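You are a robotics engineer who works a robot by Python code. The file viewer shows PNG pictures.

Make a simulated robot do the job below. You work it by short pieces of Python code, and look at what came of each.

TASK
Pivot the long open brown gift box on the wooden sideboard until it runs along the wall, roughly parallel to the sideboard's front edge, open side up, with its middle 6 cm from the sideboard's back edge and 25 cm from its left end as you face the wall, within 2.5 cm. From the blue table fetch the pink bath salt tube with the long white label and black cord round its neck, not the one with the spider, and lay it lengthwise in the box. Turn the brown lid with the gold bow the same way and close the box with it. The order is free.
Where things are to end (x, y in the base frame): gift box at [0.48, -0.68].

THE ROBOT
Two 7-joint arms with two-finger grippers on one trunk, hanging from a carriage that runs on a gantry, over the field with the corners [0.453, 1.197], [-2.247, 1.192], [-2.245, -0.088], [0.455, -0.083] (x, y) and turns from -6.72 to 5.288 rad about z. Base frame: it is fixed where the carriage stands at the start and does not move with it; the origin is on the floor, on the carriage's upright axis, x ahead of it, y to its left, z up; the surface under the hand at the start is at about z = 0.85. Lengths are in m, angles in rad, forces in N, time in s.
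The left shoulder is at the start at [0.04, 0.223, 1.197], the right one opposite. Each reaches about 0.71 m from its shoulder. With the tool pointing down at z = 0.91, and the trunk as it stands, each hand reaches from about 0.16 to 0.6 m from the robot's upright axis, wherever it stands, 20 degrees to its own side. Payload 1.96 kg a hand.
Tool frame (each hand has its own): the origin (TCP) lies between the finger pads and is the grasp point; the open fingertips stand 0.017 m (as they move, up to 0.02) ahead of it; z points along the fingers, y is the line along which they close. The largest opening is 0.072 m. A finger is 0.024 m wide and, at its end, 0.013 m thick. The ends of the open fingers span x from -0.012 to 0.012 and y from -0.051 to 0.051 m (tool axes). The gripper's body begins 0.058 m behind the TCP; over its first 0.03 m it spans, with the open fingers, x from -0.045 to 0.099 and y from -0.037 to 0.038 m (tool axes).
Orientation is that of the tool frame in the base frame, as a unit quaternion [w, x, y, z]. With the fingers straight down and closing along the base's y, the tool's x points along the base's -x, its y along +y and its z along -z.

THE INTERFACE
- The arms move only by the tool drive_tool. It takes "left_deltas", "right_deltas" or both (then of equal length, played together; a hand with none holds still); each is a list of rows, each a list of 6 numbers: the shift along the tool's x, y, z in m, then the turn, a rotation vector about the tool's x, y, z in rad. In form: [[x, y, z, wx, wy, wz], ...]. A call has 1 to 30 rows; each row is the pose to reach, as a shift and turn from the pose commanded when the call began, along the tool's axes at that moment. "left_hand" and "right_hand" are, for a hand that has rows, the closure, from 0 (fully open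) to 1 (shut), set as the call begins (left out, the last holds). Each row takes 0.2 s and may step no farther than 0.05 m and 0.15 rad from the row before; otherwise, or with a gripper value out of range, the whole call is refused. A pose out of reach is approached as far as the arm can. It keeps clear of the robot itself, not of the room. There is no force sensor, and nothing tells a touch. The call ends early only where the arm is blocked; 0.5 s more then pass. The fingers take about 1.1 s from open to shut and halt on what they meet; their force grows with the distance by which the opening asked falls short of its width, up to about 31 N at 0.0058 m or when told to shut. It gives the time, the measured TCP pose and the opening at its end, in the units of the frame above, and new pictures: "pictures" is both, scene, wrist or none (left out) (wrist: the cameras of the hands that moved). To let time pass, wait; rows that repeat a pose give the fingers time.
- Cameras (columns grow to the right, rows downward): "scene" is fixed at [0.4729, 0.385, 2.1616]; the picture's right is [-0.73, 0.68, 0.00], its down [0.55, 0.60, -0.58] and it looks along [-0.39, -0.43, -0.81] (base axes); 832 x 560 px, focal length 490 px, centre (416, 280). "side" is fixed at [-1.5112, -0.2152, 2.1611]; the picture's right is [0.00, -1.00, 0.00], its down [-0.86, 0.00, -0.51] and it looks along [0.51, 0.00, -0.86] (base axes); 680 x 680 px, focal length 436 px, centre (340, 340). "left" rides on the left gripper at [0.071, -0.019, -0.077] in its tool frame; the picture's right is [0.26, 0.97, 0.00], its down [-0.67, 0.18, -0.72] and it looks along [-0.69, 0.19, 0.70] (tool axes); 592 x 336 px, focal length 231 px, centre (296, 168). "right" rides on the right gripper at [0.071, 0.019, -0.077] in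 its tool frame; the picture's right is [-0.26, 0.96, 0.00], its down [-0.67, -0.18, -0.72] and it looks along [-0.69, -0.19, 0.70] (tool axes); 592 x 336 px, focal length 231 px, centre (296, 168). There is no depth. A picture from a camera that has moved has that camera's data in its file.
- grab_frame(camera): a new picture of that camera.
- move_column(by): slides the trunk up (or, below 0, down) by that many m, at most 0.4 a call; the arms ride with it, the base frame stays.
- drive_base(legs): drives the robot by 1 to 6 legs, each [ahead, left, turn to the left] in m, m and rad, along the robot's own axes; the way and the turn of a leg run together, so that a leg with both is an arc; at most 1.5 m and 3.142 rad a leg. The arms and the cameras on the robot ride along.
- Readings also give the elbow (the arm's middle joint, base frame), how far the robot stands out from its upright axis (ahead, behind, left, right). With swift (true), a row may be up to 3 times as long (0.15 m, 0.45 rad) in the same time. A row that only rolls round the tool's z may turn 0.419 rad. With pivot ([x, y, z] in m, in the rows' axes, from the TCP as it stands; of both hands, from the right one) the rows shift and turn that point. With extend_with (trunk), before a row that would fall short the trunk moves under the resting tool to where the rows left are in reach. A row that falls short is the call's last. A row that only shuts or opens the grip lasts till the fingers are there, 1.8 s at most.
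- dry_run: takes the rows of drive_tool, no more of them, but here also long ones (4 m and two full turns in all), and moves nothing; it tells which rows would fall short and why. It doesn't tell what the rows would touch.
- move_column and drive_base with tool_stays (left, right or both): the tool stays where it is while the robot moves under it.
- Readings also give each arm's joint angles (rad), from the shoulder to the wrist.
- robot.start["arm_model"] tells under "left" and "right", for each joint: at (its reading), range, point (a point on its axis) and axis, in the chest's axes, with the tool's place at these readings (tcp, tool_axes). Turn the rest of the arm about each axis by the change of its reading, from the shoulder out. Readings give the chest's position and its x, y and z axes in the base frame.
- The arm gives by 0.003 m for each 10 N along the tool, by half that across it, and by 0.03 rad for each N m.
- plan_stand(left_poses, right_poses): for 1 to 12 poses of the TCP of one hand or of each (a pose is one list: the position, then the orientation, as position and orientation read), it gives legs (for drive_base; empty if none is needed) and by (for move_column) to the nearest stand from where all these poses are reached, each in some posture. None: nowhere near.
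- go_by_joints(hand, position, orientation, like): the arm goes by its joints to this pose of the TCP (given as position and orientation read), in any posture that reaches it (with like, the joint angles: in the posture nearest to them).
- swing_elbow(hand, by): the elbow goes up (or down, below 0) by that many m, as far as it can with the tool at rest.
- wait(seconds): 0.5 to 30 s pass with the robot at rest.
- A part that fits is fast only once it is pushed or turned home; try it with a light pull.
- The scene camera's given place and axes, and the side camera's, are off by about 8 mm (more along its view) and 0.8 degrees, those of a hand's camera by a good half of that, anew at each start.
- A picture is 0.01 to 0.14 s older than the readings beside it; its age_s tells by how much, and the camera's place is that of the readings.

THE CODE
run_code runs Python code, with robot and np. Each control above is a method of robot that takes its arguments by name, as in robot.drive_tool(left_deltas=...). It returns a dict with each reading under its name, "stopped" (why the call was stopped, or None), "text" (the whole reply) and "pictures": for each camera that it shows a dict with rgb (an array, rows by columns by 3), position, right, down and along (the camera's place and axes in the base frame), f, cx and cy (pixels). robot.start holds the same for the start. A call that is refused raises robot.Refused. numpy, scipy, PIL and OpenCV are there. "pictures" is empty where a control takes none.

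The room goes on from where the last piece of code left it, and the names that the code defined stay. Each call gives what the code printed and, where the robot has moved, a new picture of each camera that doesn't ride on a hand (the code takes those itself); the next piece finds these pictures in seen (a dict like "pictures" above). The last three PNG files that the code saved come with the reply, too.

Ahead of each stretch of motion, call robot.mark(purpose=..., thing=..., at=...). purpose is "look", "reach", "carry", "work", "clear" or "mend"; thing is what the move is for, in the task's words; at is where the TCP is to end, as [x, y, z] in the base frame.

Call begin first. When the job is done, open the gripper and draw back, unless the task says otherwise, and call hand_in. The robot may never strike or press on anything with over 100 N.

Request:
begin()

```text
The code runs in /workdir/runs/start0.
time: 0.0
left_position: [0.3099, -0.0304, 1.2065]
left_orientation: [0.0, 0.0, 1.0, 0.0]
left_width: 0.072
left_joint angles: [2.752, -0.134, 1.056, 1.513, 0.838, -1.201, 0.237]
left_elbow: [0.1516, 0.1643, 1.4266]
right_position: [0.3027, -0.4152, 1.2129]
right_orientation: [0.0, -0.001, 1.0, 0.0]
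right_width: 0.072
right_joint angles: [2.96, -0.014, -0.81, 1.789, -0.41, -1.21, -0.414]
right_elbow: [0.1078, -0.2383, 1.4509]
trunk travel left (down, up): [-0.6, 0.24]
robot x, y, heading: [0.0038, -0.0025, 0.005]
stands out: [0.355, 0.094, 0.28, 0.466]
chest position: [0.0, -0.0004, 1.1962]
chest axes: [[1.0, 0.0, 0.0], [0.0, 1.0, 0.0], [0.0, 0.0, 1.0]]
at 0 s; pictures: scene, side
```

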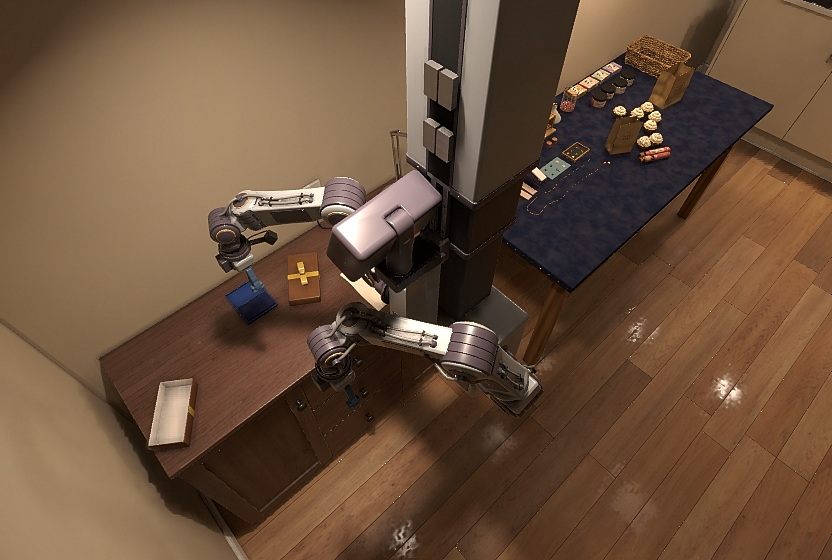

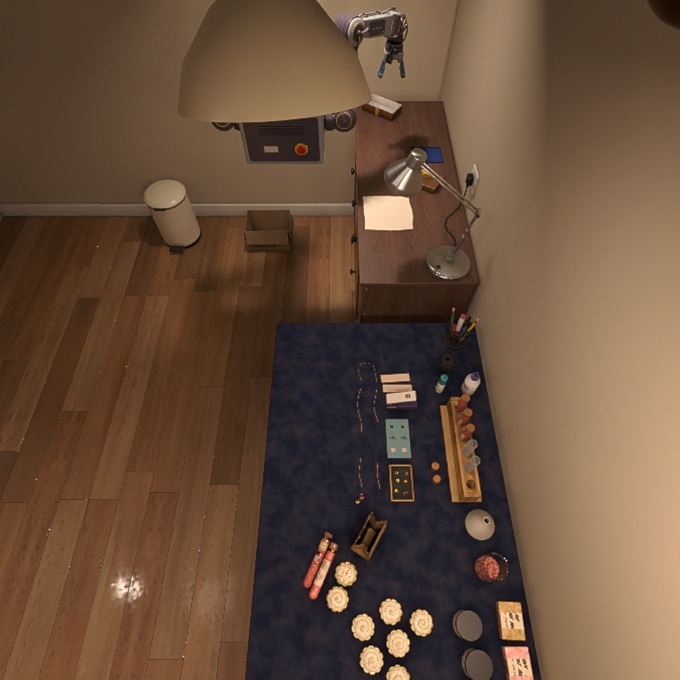

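```python
import numpy as np, json
from PIL import Image
print(robot.start.keys())
for k,v in robot.start.items():
    if k not in('pictures','text'): print(k,v)
P=robot.start['pictures']
for k,v in P.items(): print(k,{a:b for a,b in v.items() if a!='rgb'})
def crop(p,box,s,name):
    im=Image.fromarray(np.asarray(p['rgb']).astype(np.uint8)).crop(box)
    im=im.resize((im.width*s,im.height*s),Image.LANCZOS); im.save(name)
crop(P['scene'],(80,230,400,490),4,'a.png')
crop(P['side'],(330,80,500,330),5,'b.png')
crop(P['side'],(280,490,410,630),8,'c.png')
```

```text
dict_keys(['stopped', 'text', 'time', 'left_position', 'left_orientation', 'left_width', 'left_joint angles', 'left_elbow', 'right_position', 'right_orientation', 'right_width', 'right_joint angles', 'right_elbow', 'trunk travel left (down, up)', 'robot x, y, heading', 'stands out', 'chest position', 'chest axes', 'pictures', 'arm_model'])
stopped None
time 0.0
left_position [0.3099, -0.0304, 1.2065]
left_orientation [0.0, 0.0, 1.0, 0.0]
left_width 0.072
left_joint angles [2.752, -0.134, 1.056, 1.513, 0.838, -1.201, 0.237]
left_elbow [0.1516, 0.1643, 1.4266]
right_position [0.3027, -0.4152, 1.2129]
right_orientation [0.0, -0.001, 1.0, 0.0]
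right_width 0.072
right_joint angles [2.96, -0.014, -0.81, 1.789, -0.41, -1.21, -0.414]
right_elbow [0.1078, -0.2383, 1.4509]
trunk travel left (down, up) [-0.6, 0.24]
robot x, y, heading [0.0038, -0.0025, 0.005]
stands out [0.355, 0.094, 0.28, 0.466]
chest position [0.0, -0.0004, 1.1962]
chest axes [[1.0, 0.0, 0.0], [0.0, 1.0, 0.0], [0.0, 0.0, 1.0]]
arm_model {'left': {'at': [2.75326, -0.13509, 1.05645, 1.51303, 0.83846, -1.20166, 0.23667], 'range': [[-1.15192, 2.96706], [-0.40143, 2.56563], [-2.56563, 2.56563], [0.03491, 2.51327], [-1.46608, 1.46608], [-2.00713, 2.00713], [-3.00197, 3.00197]], 'point': [[0.04, 0.1579, 0.0], [0.04, 0.2227, 0.0], [0.0693, 0.2122, 0.0717], [0.1492, 0.1636, 0.2308], [0.247, -0.016, 0.2075], [0.31, -0.0312, 0.1824], [0.31, -0.0312, 0.1274]], 'axis': [[0.0, -1.0, 0.0], [-0.9255, 0.0, 0.3787], [-0.3753, 0.1347, -0.9171], [0.8309, 0.4874, -0.2684], [0.3509, -0.0847, 0.9326], [-0.2344, -0.9721, 0.0], [0.0002, -0.0001, 1.0]], 'slides': [False, False, False, False, False, False, False], 'tcp': [0.3099, -0.0312, 0.0094], 'tool_axes': [[-1.0, -0.0001, 0.0002], [-0.0001, 1.0, 0.0001], [-0.0002, 0.0001, -1.0]]}, 'right': {'at': [2.96008, -0.01484, -0.81053, 1.78879, -0.41015, -1.20916, -0.41417], 'range': [[-1.15192, 2.96706], [-0.40143, 2.56563], [-2.56563, 2.56563], [0.03491, 2.51327], [-1.46608, 1.46608], [-2.00713, 2.00713], [-3.00197, 3.00197]], 'point': [[0.04, -0.1579, 0.0], [0.04, -0.2227, 0.0], [0.0541, -0.2215, 0.0769], [0.1059, -0.2389, 0.2531], [0.2423, -0.3879, 0.213], [0.3017, -0.414, 0.1885], [0.3018, -0.414, 0.1335]], 'axis': [[0.0, -1.0, 0.0], [0.9836, 0.0, -0.1806], [0.1805, 0.0148, 0.9835], [0.7109, 0.689, -0.1409], [-0.3233, 0.1423, -0.9355], [-0.4029, -0.9152, 0.0], [0.0004, -0.0002, -1.0]], 'slides': [False, False, False, False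, False, False, False], 'tcp': [0.3018, -0.4141, 0.0155], 'tool_axes': [[-1.0, 0.0005, -0.0004], [0.0005, 1.0, -0.0002], [0.0004, -0.0002, -1.0]]}}
scene {'position': array([0.4729, 0.385 , 2.1616]), 'right': array([-0.7349,  0.6782,  0.    ]), 'down': array([ 0.5526,  0.5988, -0.5797]), 'along': array([-0.3931, -0.426 , -0.8149]), 'f': 490.3, 'cx': 416.0, 'cy': 280.0, 'age_s': 0.087}
right {'position': array([ 0.2293, -0.3946,  1.2912]), 'right': array([2.614e-01, 9.652e-01, 6.000e-04]), 'down': array([ 0.6728, -0.1827,  0.7169]), 'along': array([ 0.6921, -0.1869, -0.6972]), 'f': 230.6, 'cx': 296.0, 'cy': 168.0, 'age_s': 0.029}
left {'position': array([ 0.2389, -0.0498,  1.2825]), 'right': array([-2.616e-01,  9.652e-01,  4.000e-04]), 'down': array([0.675 , 0.1826, 0.7148]), 'along': array([ 0.6899,  0.1874, -0.6993]), 'f': 230.6, 'cx': 296.0, 'cy': 168.0, 'age_s': 0.033}
side {'position': array([-1.5112, -0.2152,  2.1611]), 'right': array([ 1.e-04, -1.e+00,  0.e+00]), 'down': array([-0.8577,  0.    , -0.5141]), 'along': array([ 0.5141,  0.    , -0.8577]), 'f': 436.1, 'cx': 340.0, 'cy': 340.0, 'age_s': 0.092}
at 0 s; pictures: a.png, b.png, c.png
```

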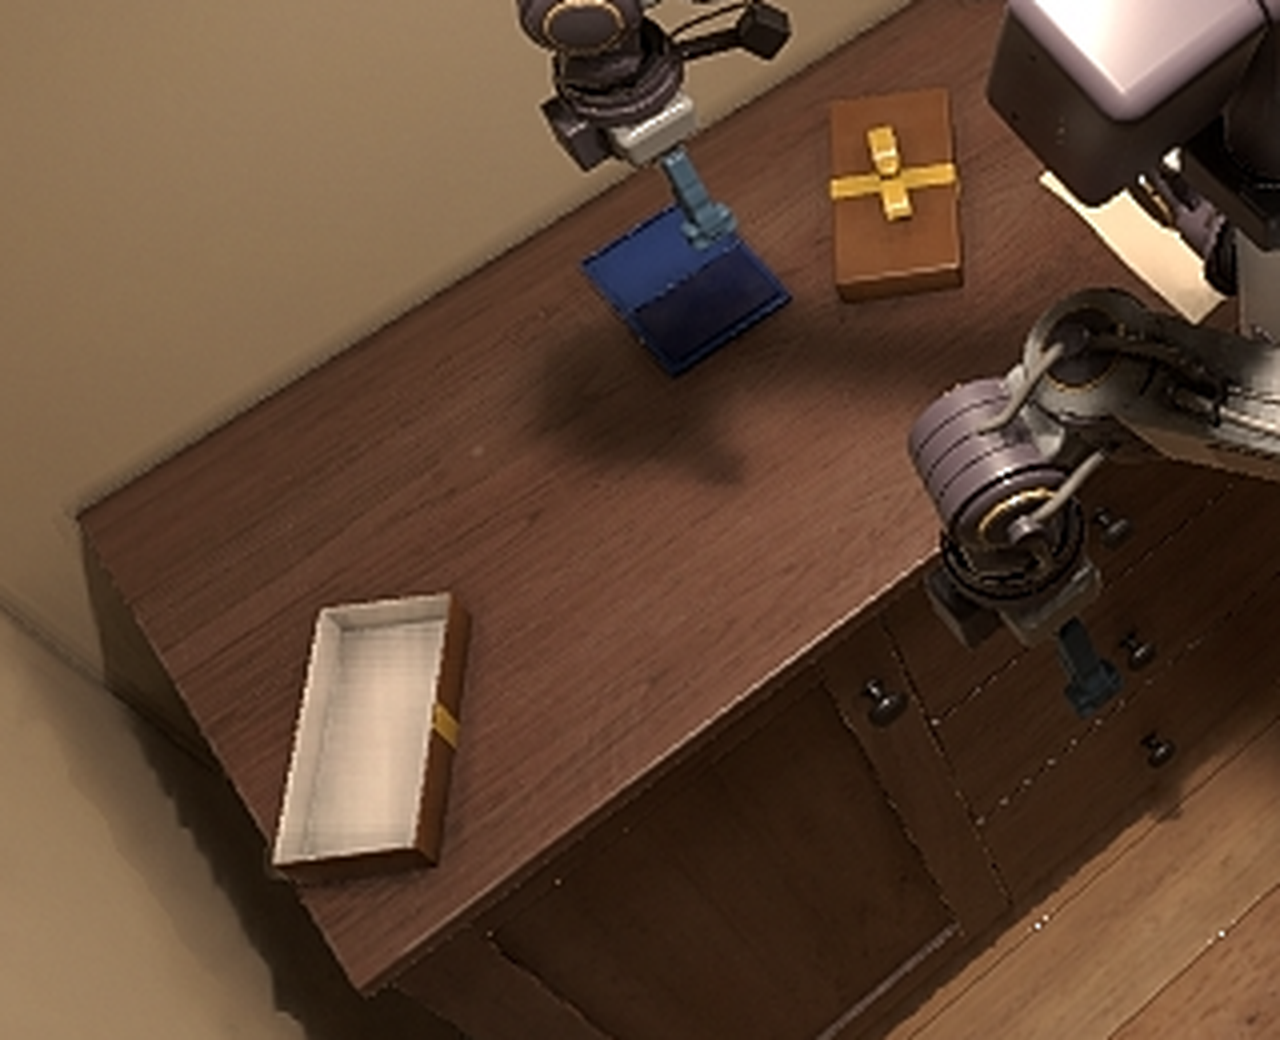

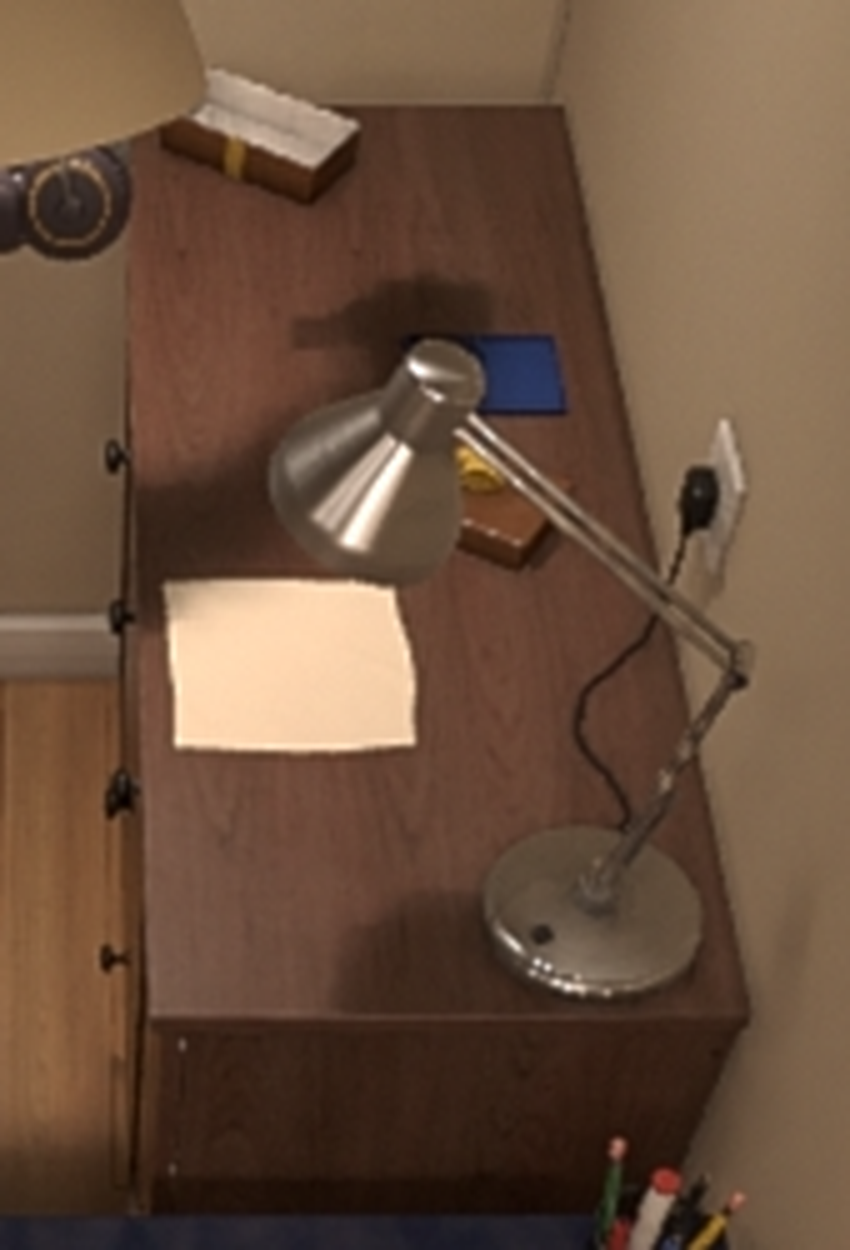

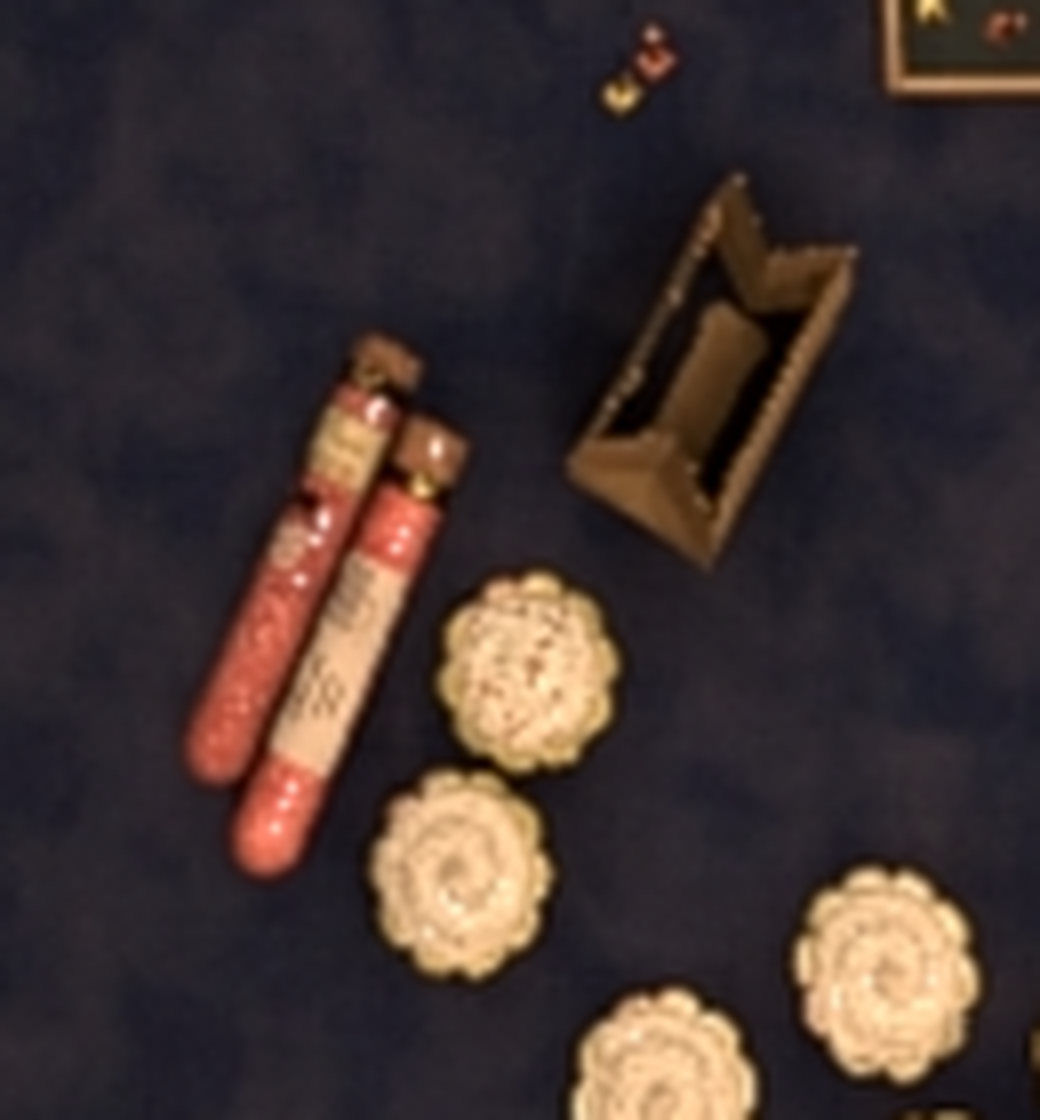

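```python
from scipy.spatial.transform import Rotation as R
def ray(p,u,v):
    d=np.array(p['along'])+np.array(p['right'])*(u-p['cx'])/p['f']+np.array(p['down'])*(v-p['cy'])/p['f']
    return np.array(p['position']),d/np.linalg.norm(d)
def onz(p,u,v,z):
    o,d=ray(p,u,v); return o+d*(z-o[2])/d[2]
def proj(p,X):
    d=np.array(X)-np.array(p['position']); w=d@np.array(p['along'])
    return np.array([p['cx']+p['f']*(d@np.array(p['right']))/w,p['cy']+p['f']*(d@np.array(p['down']))/w])
def tri(*obs):
    A=np.zeros((3,3));b=np.zeros(3);rs=[]
    for p,u,v in obs:
        o,d=ray(p,u,v);M=np.eye(3)-np.outer(d,d);A+=M;b+=M@o;rs.append((o,M))
    X=np.linalg.solve(A,b)
    return X,[round(float(np.linalg.norm(M@(X-o))),4) for o,M in rs]
np.set_printoptions(precision=4,suppress=True)
S=P['scene'];D=P['side']
a=lambda x,y:(80+x/4,230+y/4)
b=lambda x,y:(330+x/5,80+y/5)
c=lambda x,y:(280+x/8,490+y/8)
print('back-left corner',tri((S,*a(78,515)),(D,*b(563,105))))
for n,q in dict(bl=(78,515),fl=(367,993),back=(910,3),front=(935,550)).items(): print(n,onz(S,*a(*q),.85))
for n,q in dict(bl=(563,105),br=(748,1018),fr=(152,1018),f=(130,200)).items(): print('side',n,onz(D,*b(*q),.85))
print('box top corners')
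print(tri((S,*a(320,607)),(D,*b(360,123))))
print(tri((S,*a(451,593)),(D,*b(310,170))))
print(tri((S,*a(273,864)),(D,*b(212,68))))
print('box bottom',tri((S,*a(468,615)),(D,*b(310,202))))
for q in [(320,607),(451,593),(417,848),(273,864)]: print(onz(S,*a(*q),.89))
print('lid')
for q in [(831,101),(947,89),(961,264),(837,280)]: print(onz(S,*a(*q),.875))
Image.fromarray(P['left']['rgb']).resize((1184,672),Image.LANCZOS).save('a.png')
Image.fromarray(P['right']['rgb']).resize((1184,672),Image.LANCZOS).save('b.png')
crop(S,(570,90,720,200),7,'c.png')
```

```text
back-left corner (array([ 0.7231, -0.7419,  0.8451]), [0.0109, 0.0109])
bl [ 0.7185 -0.7238  0.85  ]
fl [ 0.7184 -0.2672  0.85  ]
back [-0.0228 -0.7178  0.85  ]
front [ 0.2712 -0.2728  0.85  ]
side bl [ 0.7292 -0.7508  0.85  ]
side br [-0.4754 -0.7456  0.85  ]
side fr [-0.4755 -0.2927  0.85  ]
side f [ 0.5634 -0.2956  0.85  ]
box top corners
(array([ 0.6188, -0.5181,  0.8896]), [0.0093, 0.0093])
(array([ 0.5464, -0.4654,  0.8868]), [0.0074, 0.0074])
(array([ 0.7223, -0.374 ,  0.8865]), [0.0092, 0.0092])
box bottom (array([ 0.5482, -0.4675,  0.8511]), [0.0093, 0.0093])
[ 0.6161 -0.5068  0.89  ]
[ 0.5443 -0.4547  0.89  ]
[ 0.6458 -0.3083  0.89  ]
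[ 0.7185 -0.3615  0.89  ]
lid
[ 0.0983 -0.6527  0.875 ]
[ 0.0195 -0.5974  0.875 ]
[ 0.1156 -0.4465  0.875 ]
[ 0.1958 -0.5001  0.875 ]
at 0 s; pictures: a.png, b.png, c.png
```

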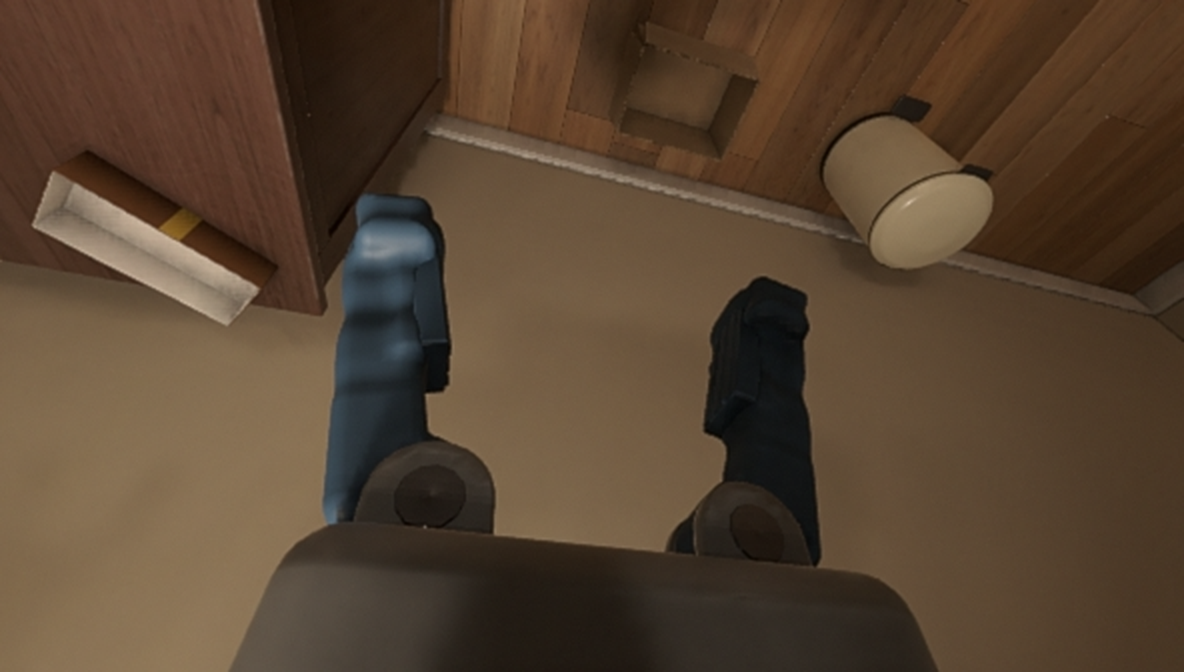

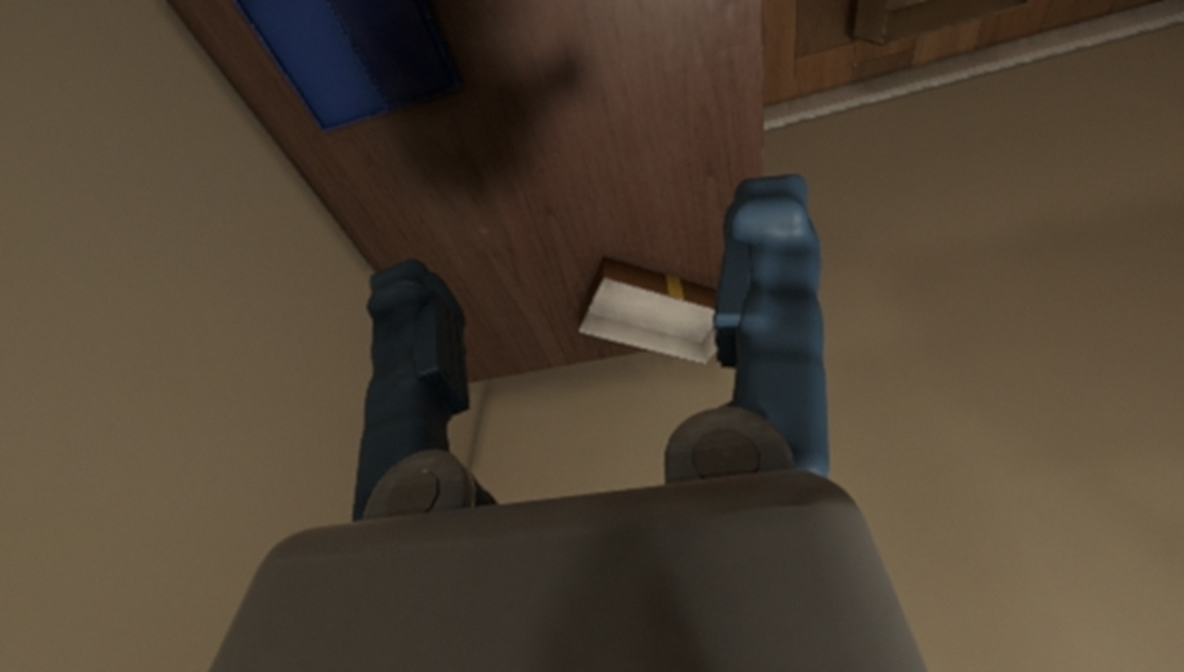

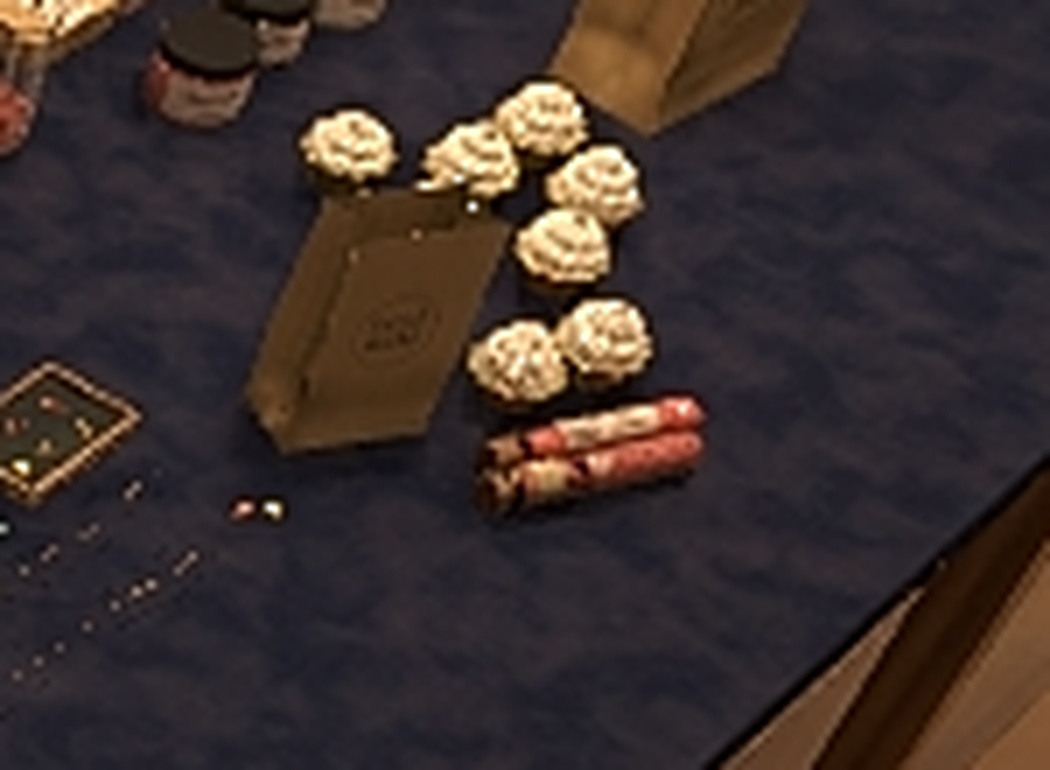

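```python
s2=lambda x,y:(570+x/7,90+y/7)
print('tube bottom',tri((S,*s2(690,412)),(D,*c(266,848))))
print('tube cork',tri((S,*s2(505,448)),(D,*c(430,450))))
print('spider bottom',tri((S,*s2(690,448)),(D,*c(215,755))))
print('table corner',tri((S,571,289),(D,277,323)))
print('cupcake',tri((S,*s2(520,355)),(D,*c(532,668))),tri((S,*s2(605,335)),(D,*c(458,872))))
print('bag top',tri((S,*s2(352,256)),(D,*c(738,178))),tri((S,*s2(507,228)),(D,*c(570,465))))
print('lamp elbow',tri((S,397,134),(D,*b(740,665))))
print('wall x',onz(D,100,216,0),onz(S,245,555,0))
print('socket',tri((S,310,185),(D,*b(722,500))))
AM=robot.start['arm_model']
def fk(hand,q,all=False):
    m=AM[hand];Rm=np.eye(3);t=np.zeros(3);pts=[]
    for i in range(7):
        p=np.array(m['point'][i]);ax=np.array(m['axis'][i]);ax=ax/np.linalg.norm(ax)
        pts.append(Rm@p+t)
        Ri=R.from_rotvec(ax*(q[i]-m['at'][i])).as_matrix()
        t=Rm@(p-Ri@p)+t;Rm=Rm@Ri
    T=Rm@np.array(m['tcp'])+t;A=Rm@np.array(m['tool_axes']).T
    return (T,A,np.array(pts)) if all else (T,A)
from scipy.optimize import least_squares
def Rdown(yaw): # yaw 0: tool x along -X
    return R.from_euler('z',yaw).as_matrix()@np.diag([-1,1,-1.])
def ik(hand,pos,Rt,stand,q0=None,cz=1.196):
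    Rb=R.from_euler('z',stand[2]).as_matrix()
    pl=Rb.T@(np.array(pos)-np.array([stand[0],stand[1],cz]));Rl=Rb.T@Rt
    rg=np.array(AM[hand]['range']);q0=np.array(AM[hand]['at'] if q0 is None else q0)
    q0=np.clip(q0,rg[:,0]+.02,rg[:,1]-.02);mid=rg.mean(1);hw=(rg[:,1]-rg[:,0])/2
    def f(q):
        T,A=fk(hand,q)
        return np.r_[(T-pl)*100,R.from_matrix(A@Rl.T).as_rotvec()*30,0.1*((q-mid)/hw)**3,0.02*(q-q0)]
    r=least_squares(f,q0,bounds=(rg[:,0],rg[:,1]))
    T,A,pts=fk(hand,r.x,True)
    return r.x,np.linalg.norm(T-pl),np.min(np.minimum(r.x-rg[:,0],rg[:,1]-r.x)),Rb@pts[3]+[stand[0],stand[1],cz]
dg=np.pi/180
tasks=dict(boxg=([.597,-.392,.885],55*dg),boxp=([.48,-.635,.885],0),lidg=([.107,-.55,.895],57*dg),lidp=([.48,-.68,.915],0),lidup=([.48,-.68,1.0],0),tube=([.415,-.68,.875],0))
for st in [(0.2,-.07,0),(0.25,-.07,0),(0.28,-.07,-.3),(0.32,-.07,-.5)]:
    print(st)
    for k,(p,y) in tasks.items():
        q,e,m,el=ik('right',p,Rdown(y),st);print('  ',k,q.round(2),round(e,4),round(m,2),el.round(2))
```

```text
tube bottom (array([-1.5006, -0.132 ,  0.7432]), [0.0085, 0.0085])
tube cork (array([-1.3748, -0.1886,  0.7522]), [0.0086, 0.0086])
spider bottom (array([-1.4719, -0.1137,  0.7421]), [0.0078, 0.0078])
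table corner (array([-0.5845,  0.0347,  0.741 ]), [0.0052, 0.0052])
cupcake (array([-1.4457, -0.226 ,  0.7621]), [0.0079, 0.0079]) (array([-1.5075, -0.201 ,  0.7582]), [0.0069, 0.0069])
bag top (array([-1.3008, -0.2968,  0.8726]), [0.0086, 0.0086]) (array([-1.3898, -0.2425,  0.874 ]), [0.0029, 0.0029])
lamp elbow (array([-0.3949, -0.6663,  1.1136]), [0.0165, 0.0165])
wall x [0.7908 1.4563 0.    ] [ 0.8012 -0.2344  0.    ]
socket (array([-0.0864, -0.7445,  1.0103]), [0.0008, 0.0008])
(0.2, -0.07, 0)
   boxg [ 2.1   0.24 -0.13  1.69  0.   -0.39 -1.23] 0.0 0.64 [ 0.47 -0.36  1.3 ]
   boxp [ 2.01  0.67 -0.77  1.39 -0.53 -0.5  -0.62] 0.0 0.94 [ 0.42 -0.47  1.26]
   lidg [ 2.08  1.23 -1.63  2.02 -1.12  0.03 -2.68] 0.0 0.33 [ 0.29 -0.55  1.23]
   lidp [ 2.06  0.78 -0.8   1.17 -0.55 -0.69 -0.63] 0.0 0.91 [ 0.4  -0.49  1.26]
   lidup [ 2.28  0.67 -1.03  1.24 -0.69 -0.81 -0.56] 0.0 0.69 [ 0.39 -0.47  1.31]
   tube [ 2.01  0.86 -0.85  1.31 -0.56 -0.51 -0.76] 0.0 0.9 [ 0.39 -0.5   1.25]
(0.25, -0.07, 0)
   boxg [ 2.18  0.26 -0.18  1.93 -0.   -0.23 -1.27] 0.0 0.59 [ 0.51 -0.36  1.32]
   boxp [ 2.05  0.68 -0.9   1.54 -0.59 -0.39 -0.72] 0.0 0.88 [ 0.47 -0.47  1.27]
   lidg [ 1.96  1.41 -1.64  1.87 -1.25  0.04 -2.71] 0.0 0.22 [ 0.3  -0.55  1.2 ]
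   lidp [ 2.11  0.78 -0.96  1.34 -0.63 -0.57 -0.71] 0.0 0.84 [ 0.44 -0.49  1.27]
   lidup [ 2.32  0.64 -1.19  1.4  -0.76 -0.71 -0.66] 0.0 0.64 [ 0.44 -0.47  1.32]
   tube [ 2.06  0.89 -0.99  1.42 -0.63 -0.42 -0.86] 0.0 0.84 [ 0.43 -0.51  1.25]
(0.28, -0.07, -0.3)
   boxg [ 2.07  0.19  0.27  1.75  0.34 -0.33 -1.41] 0.0 0.59 [ 0.47 -0.41  1.3 ]
   boxp [ 1.99  0.42 -0.6   1.45 -0.44 -0.49 -0.7 ] 0.0 0.82 [ 0.43 -0.48  1.27]
   lidg [ 2.04  1.01 -1.46  2.02 -1.01 -0.01 -2.74] 0.0 0.26 [ 0.28 -0.55  1.25]
   lidp [ 2.    0.52 -0.64  1.25 -0.5  -0.66 -0.69] 0.0 0.92 [ 0.41 -0.49  1.27]
   lidup [ 2.21  0.43 -0.81  1.31 -0.63 -0.79 -0.64] 0.0 0.75 [ 0.4  -0.47  1.32]
   tube [ 1.95  0.6  -0.7   1.37 -0.51 -0.49 -0.83] 0.0 0.95 [ 0.39 -0.51  1.25]
(0.32, -0.07, -0.5)
   boxg [ 2.01  0.12  0.47  1.7   0.5  -0.32 -1.52] 0.0 0.52 [ 0.46 -0.42  1.28]
   boxp [ 1.98  0.32 -0.41  1.4  -0.3  -0.55 -0.79] 0.0 0.72 [ 0.41 -0.48  1.27]
   lidg [ 1.98  0.82 -1.33  1.99 -0.96 -0.04 -2.71] 0.0 0.29 [ 0.28 -0.54  1.25]
   lidp [ 1.95  0.38 -0.49  1.17 -0.44 -0.72 -0.73] 0.0 0.78 [ 0.4  -0.49  1.26]
   lidup [ 2.17  0.31 -0.62  1.25 -0.55 -0.85 -0.68] 0.0 0.72 [ 0.39 -0.47  1.31]
   tube [ 1.91  0.46 -0.56  1.3  -0.46 -0.55 -0.85] 0.0 0.86 [ 0.38 -0.5   1.25]
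at 0 s; pictures: none, as the robot has not moved
```

```python
from scipy.interpolate import PchipInterpolator
from scipy.spatial.transform import Slerp
last=dict(robot.start); cmd={}; shots=[]
def q2R(q): return R.from_quat([q[1],q[2],q[3],q[0]]).as_matrix()
def meas(h='right',r=None):
    r=r or last; return np.array(r[h+'_position'],float),q2R(r[h+'_orientation'])
def sync(h='right'): cmd[h]=meas(h)
def yawof(Rt): return np.arctan2(-Rt[1,0],-Rt[0,0])
def plan(h,wps,v=0.2,w=0.6,nmin=2):
    p0,R0=cmd[h]
    ps=np.array([p0]+[np.array(p,float) for p,_ in wps]);Rs=[R0]+[r for _,r in wps]
    rv=np.array([R.from_matrix(R0.T@r).as_rotvec() for r in Rs])
    dt=np.maximum(np.linalg.norm(np.diff(ps,axis=0),axis=1)/v,np.linalg.norm(np.diff(rv,axis=0),axis=1)/w)+1e-6
    t=np.r_[0,np.cumsum(dt)];f=PchipInterpolator(t/t[-1],np.c_[ps,rv])
    n=max(nmin,int(np.ceil(t[-1]*1.25/0.2)))
    while True:
        u=np.arange(n+1)/n; s=0.5*u+0.5*(3*u**2-2*u**3)
        X=f(s)
        rows=np.c_[(X[:,:3]-p0)@R0,X[:,3:]]
        d=np.diff(rows,axis=0)
        if np.linalg.norm(d[:,:3],axis=1).max()<0.049 and np.linalg.norm(d[:,3:],axis=1).max()<0.147: break
        n+=1
    return rows[1:]
def report(r,h='right'):
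    p,Rt=meas(h,r)
    print('t',r['time'],'stopped',r['stopped'],'pos',p,'yaw',round(yawof(Rt)/dg,2),'z-axis',Rt[:,2],'w',r[h+'_width'],'q',r[h+'_joint angles'],'elbow',r[h+'_elbow'],'chest',r['chest position'])
def go(wps,h='right',grip=None,v=0.2,w=0.6,pics='wrist',hold=0,nmin=2,pre=0,check=True):
    global last
    rows=plan(h,wps,v,w,nmin)
    rows=np.vstack([np.zeros((pre,6)),rows]+[rows[-1:]]*hold)
    assert len(rows)<=30,len(rows)
    kw={h+'_deltas':rows.round(5).tolist()}
    if check:
        d=robot.dry_run(**kw); print('dry:',d['text'][:300])
    if grip is not None: kw[h+'_hand']=grip
    if pics: kw['pictures']=pics
    r=robot.drive_tool(**kw); last=r
    cmd[h]=(np.array(wps[-1][0],float),wps[-1][1])
    report(r,h); print('  err',meas(h)[0]-cmd[h][0],'rows',len(rows))
    if r['stopped']: print(r['text'])
    return r
def snap(name,cam='right',r=None,s=2):
    p=(r['pictures'][cam] if r else robot.grab_frame(camera=cam)['pictures'][cam])
    p=dict(p);p['name']=name;p['cam']=cam
    if cam in('left','right'): p['tcp']=meas(cam)
    SH[name]=p
    im=Image.fromarray(np.asarray(p['rgb']).astype(np.uint8));im.resize((im.width*s,im.height*s),Image.LANCZOS).save(name+'.png')
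    return p
SH={}
def clos(wd): return float(np.clip(1-wd/0.072,0,1))
robot.mark(purpose='reach',thing='gift box',at=[0.597,-0.392,0.885])
last=robot.drive_base(legs=[[0.2,-0.06,0]]); print(last['text'])
sync()
rows=plan('right',[([.535,-.465,1.02],Rdown(55*dg))])
print(robot.dry_run(right_deltas=rows.tolist())['text'])
```

```text
time: 1.8
left_position: [0.5045, -0.0958, 1.2062]
left_orientation: [0.0, 0.005, 1.0, 0.0]
left_width: 0.072
left_joint angles: [2.752, -0.134, 1.056, 1.513, 0.838, -1.203, 0.237]
left_elbow: [0.3408, 0.0998, 1.428]
right_position: [0.4937, -0.4789, 1.2126]
right_orientation: [0.0, 0.004, 1.0, -0.001]
right_width: 0.072
right_joint angles: [2.96, -0.014, -0.81, 1.789, -0.41, -1.21, -0.414]
right_elbow: [0.2964, -0.3007, 1.4511]
trunk travel left (down, up): [-0.6, 0.24]
robot x, y, heading: [0.1985, -0.063, -0.007]
stands out: [0.355, 0.094, 0.28, 0.466]
chest position: [0.1944, -0.0623, 1.1969]
chest axes: [[1.0, -0.008, 0.0001], [0.008, 1.0, -0.0001], [-0.0001, 0.0001, 1.0]]
every row is in reach
at 2 s; pictures: scene, side
```

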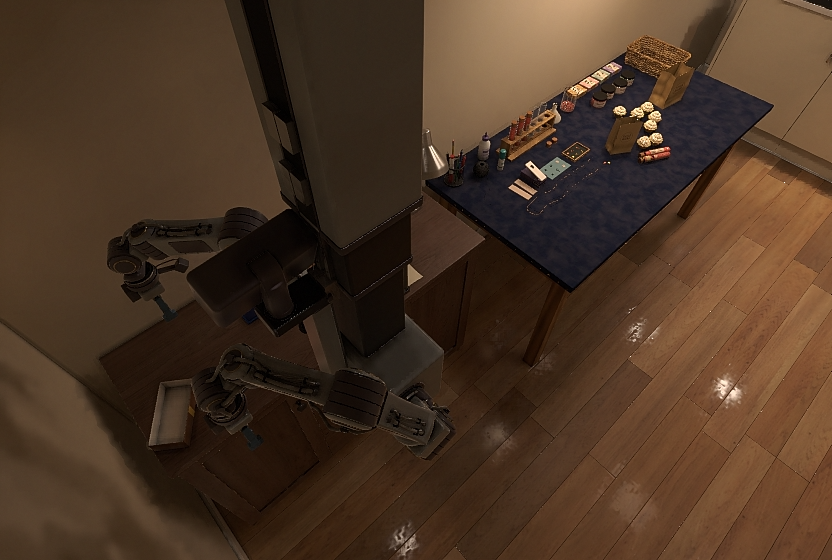

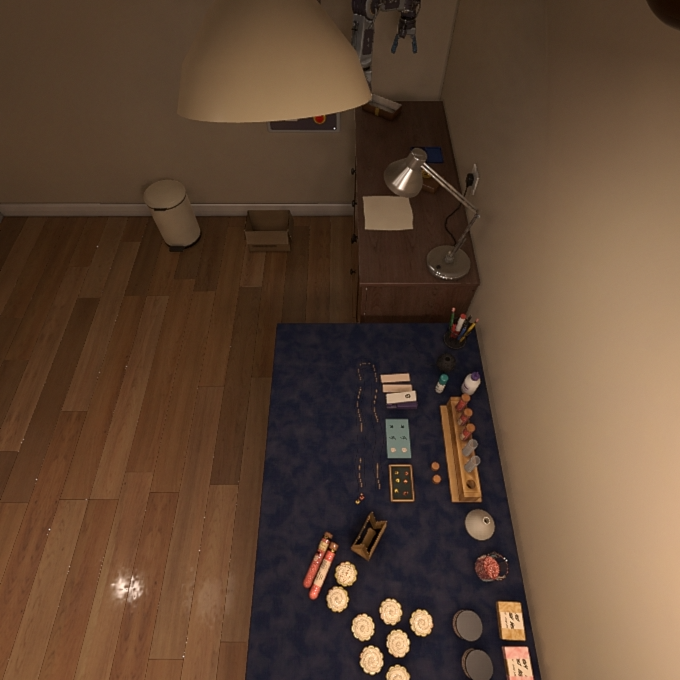

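```python
SH['r0']=dict(P['right'],name='r0',cam='right',tcp=meas('right',robot.start))
snap('r1')
r=go([([.54,-.46,1.0],Rdown(55*dg))],grip=clos(0.036))
snap('r2',r=r)
```

```text
dry: every row is in reach
t 4.6 stopped None pos [ 0.5406 -0.4587  1.0006] yaw 55.18 z-axis [-0.0027  0.0008 -1.    ] w 0.036 q [2.372, 0.04, -0.728, 1.89, -0.541, -0.538, -1.262] elbow [0.4293, -0.3137, 1.3711] chest [0.1949, -0.0623, 1.1969]
  err [0.0006 0.0013 0.0006] rows 11
at 5 s; pictures: scene, side, r1.png, r2.png
```

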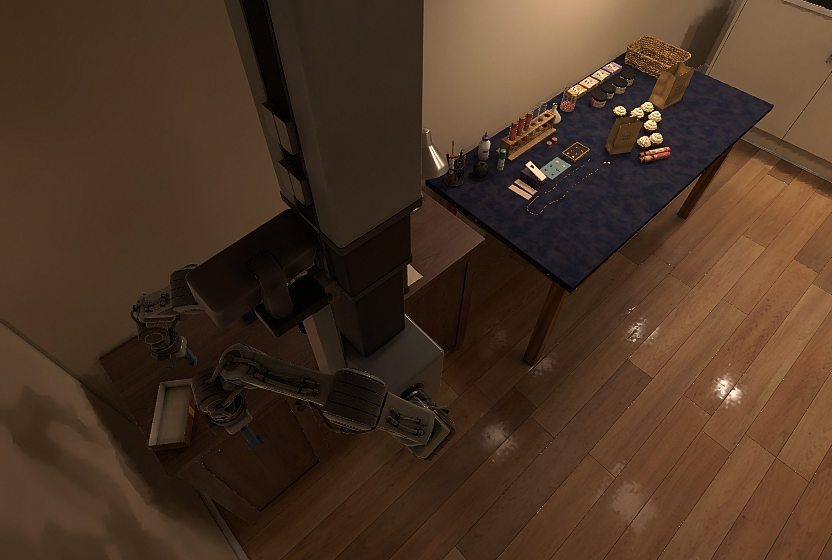

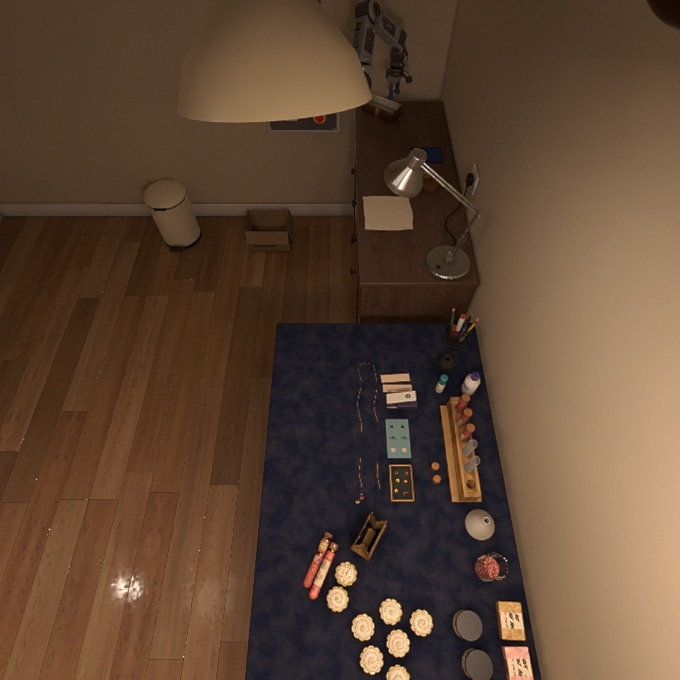

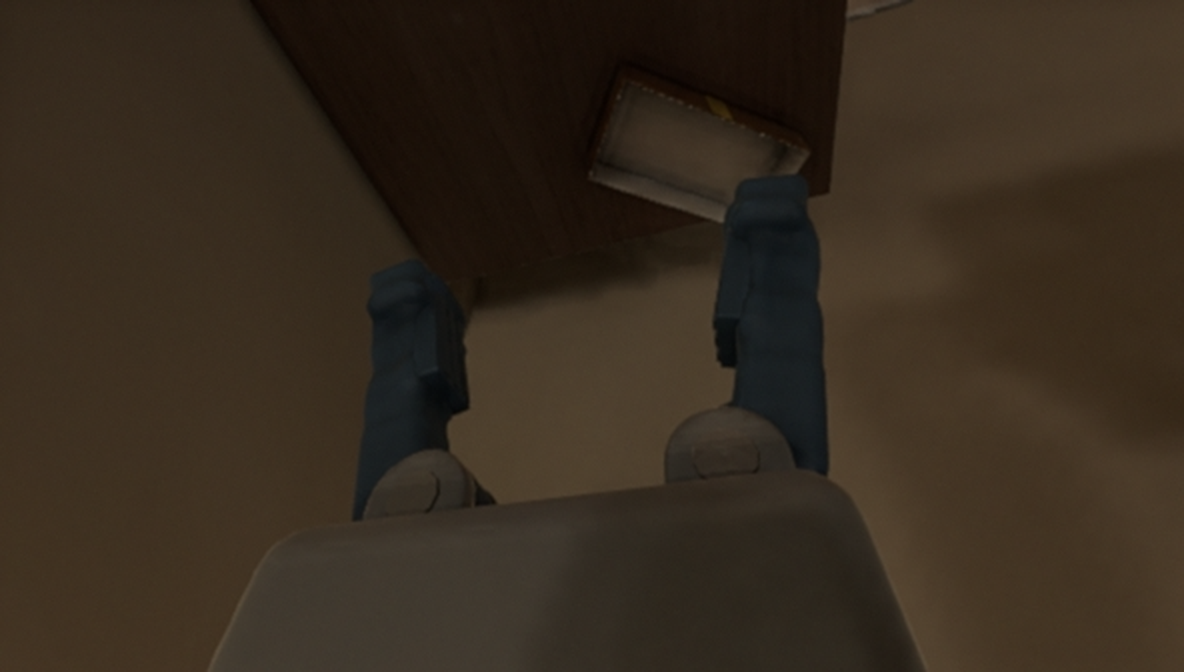

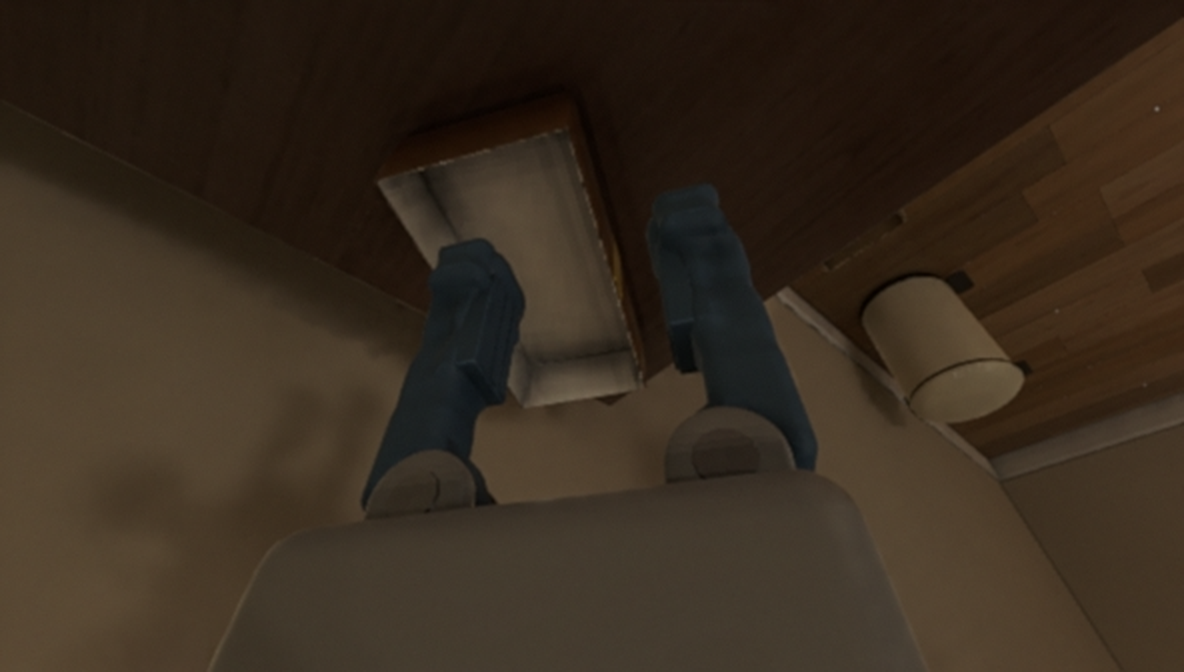

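```python
from PIL import ImageDraw
def zoom(p,box,s,name,gain=None,pts=(),lines=(),grid=10):
    A=np.asarray(p['rgb']).astype(float)[box[1]:box[3],box[0]:box[2]]
    if gain is None: gain=240/np.percentile(A,99.5)
    A=(np.clip(A*gain/255,0,1)**0.8*255).astype(np.uint8)
    im=Image.fromarray(A).resize((A.shape[1]*s,A.shape[0]*s),Image.BICUBIC);d=ImageDraw.Draw(im)
    f=lambda q:((q[0]-box[0])*s,(q[1]-box[1])*s)
    for x in range(-(-box[0]//grid)*grid,box[2],grid): d.line([f((x,box[1])),(f((x,0))[0],8)],fill='cyan');d.text((f((x,0))[0]+2,8),str(x),fill='cyan')
    for y in range(-(-box[1]//grid)*grid,box[3],grid): d.line([f((box[0],y)),(8,f((0,y))[1])],fill='cyan');d.text((10,f((0,y))[1]-4),str(y),fill='cyan')
    for q in pts:
        x,y=f(q);d.ellipse([x-3,y-3,x+3,y+3],outline='lime')
    for l in lines: d.line([f(q) for q in l],fill='lime')
    im.save(name)
zoom(SH['r2'],(175,35,345,215),6,'a.png')
zoom(SH['r1'],(200,20,430,150),6,'b.png')
zoom(SH['r0'],(220,110,390,200),7,'c.png')
```

```text
at 5 s; pictures: a.png, b.png, c.png
```

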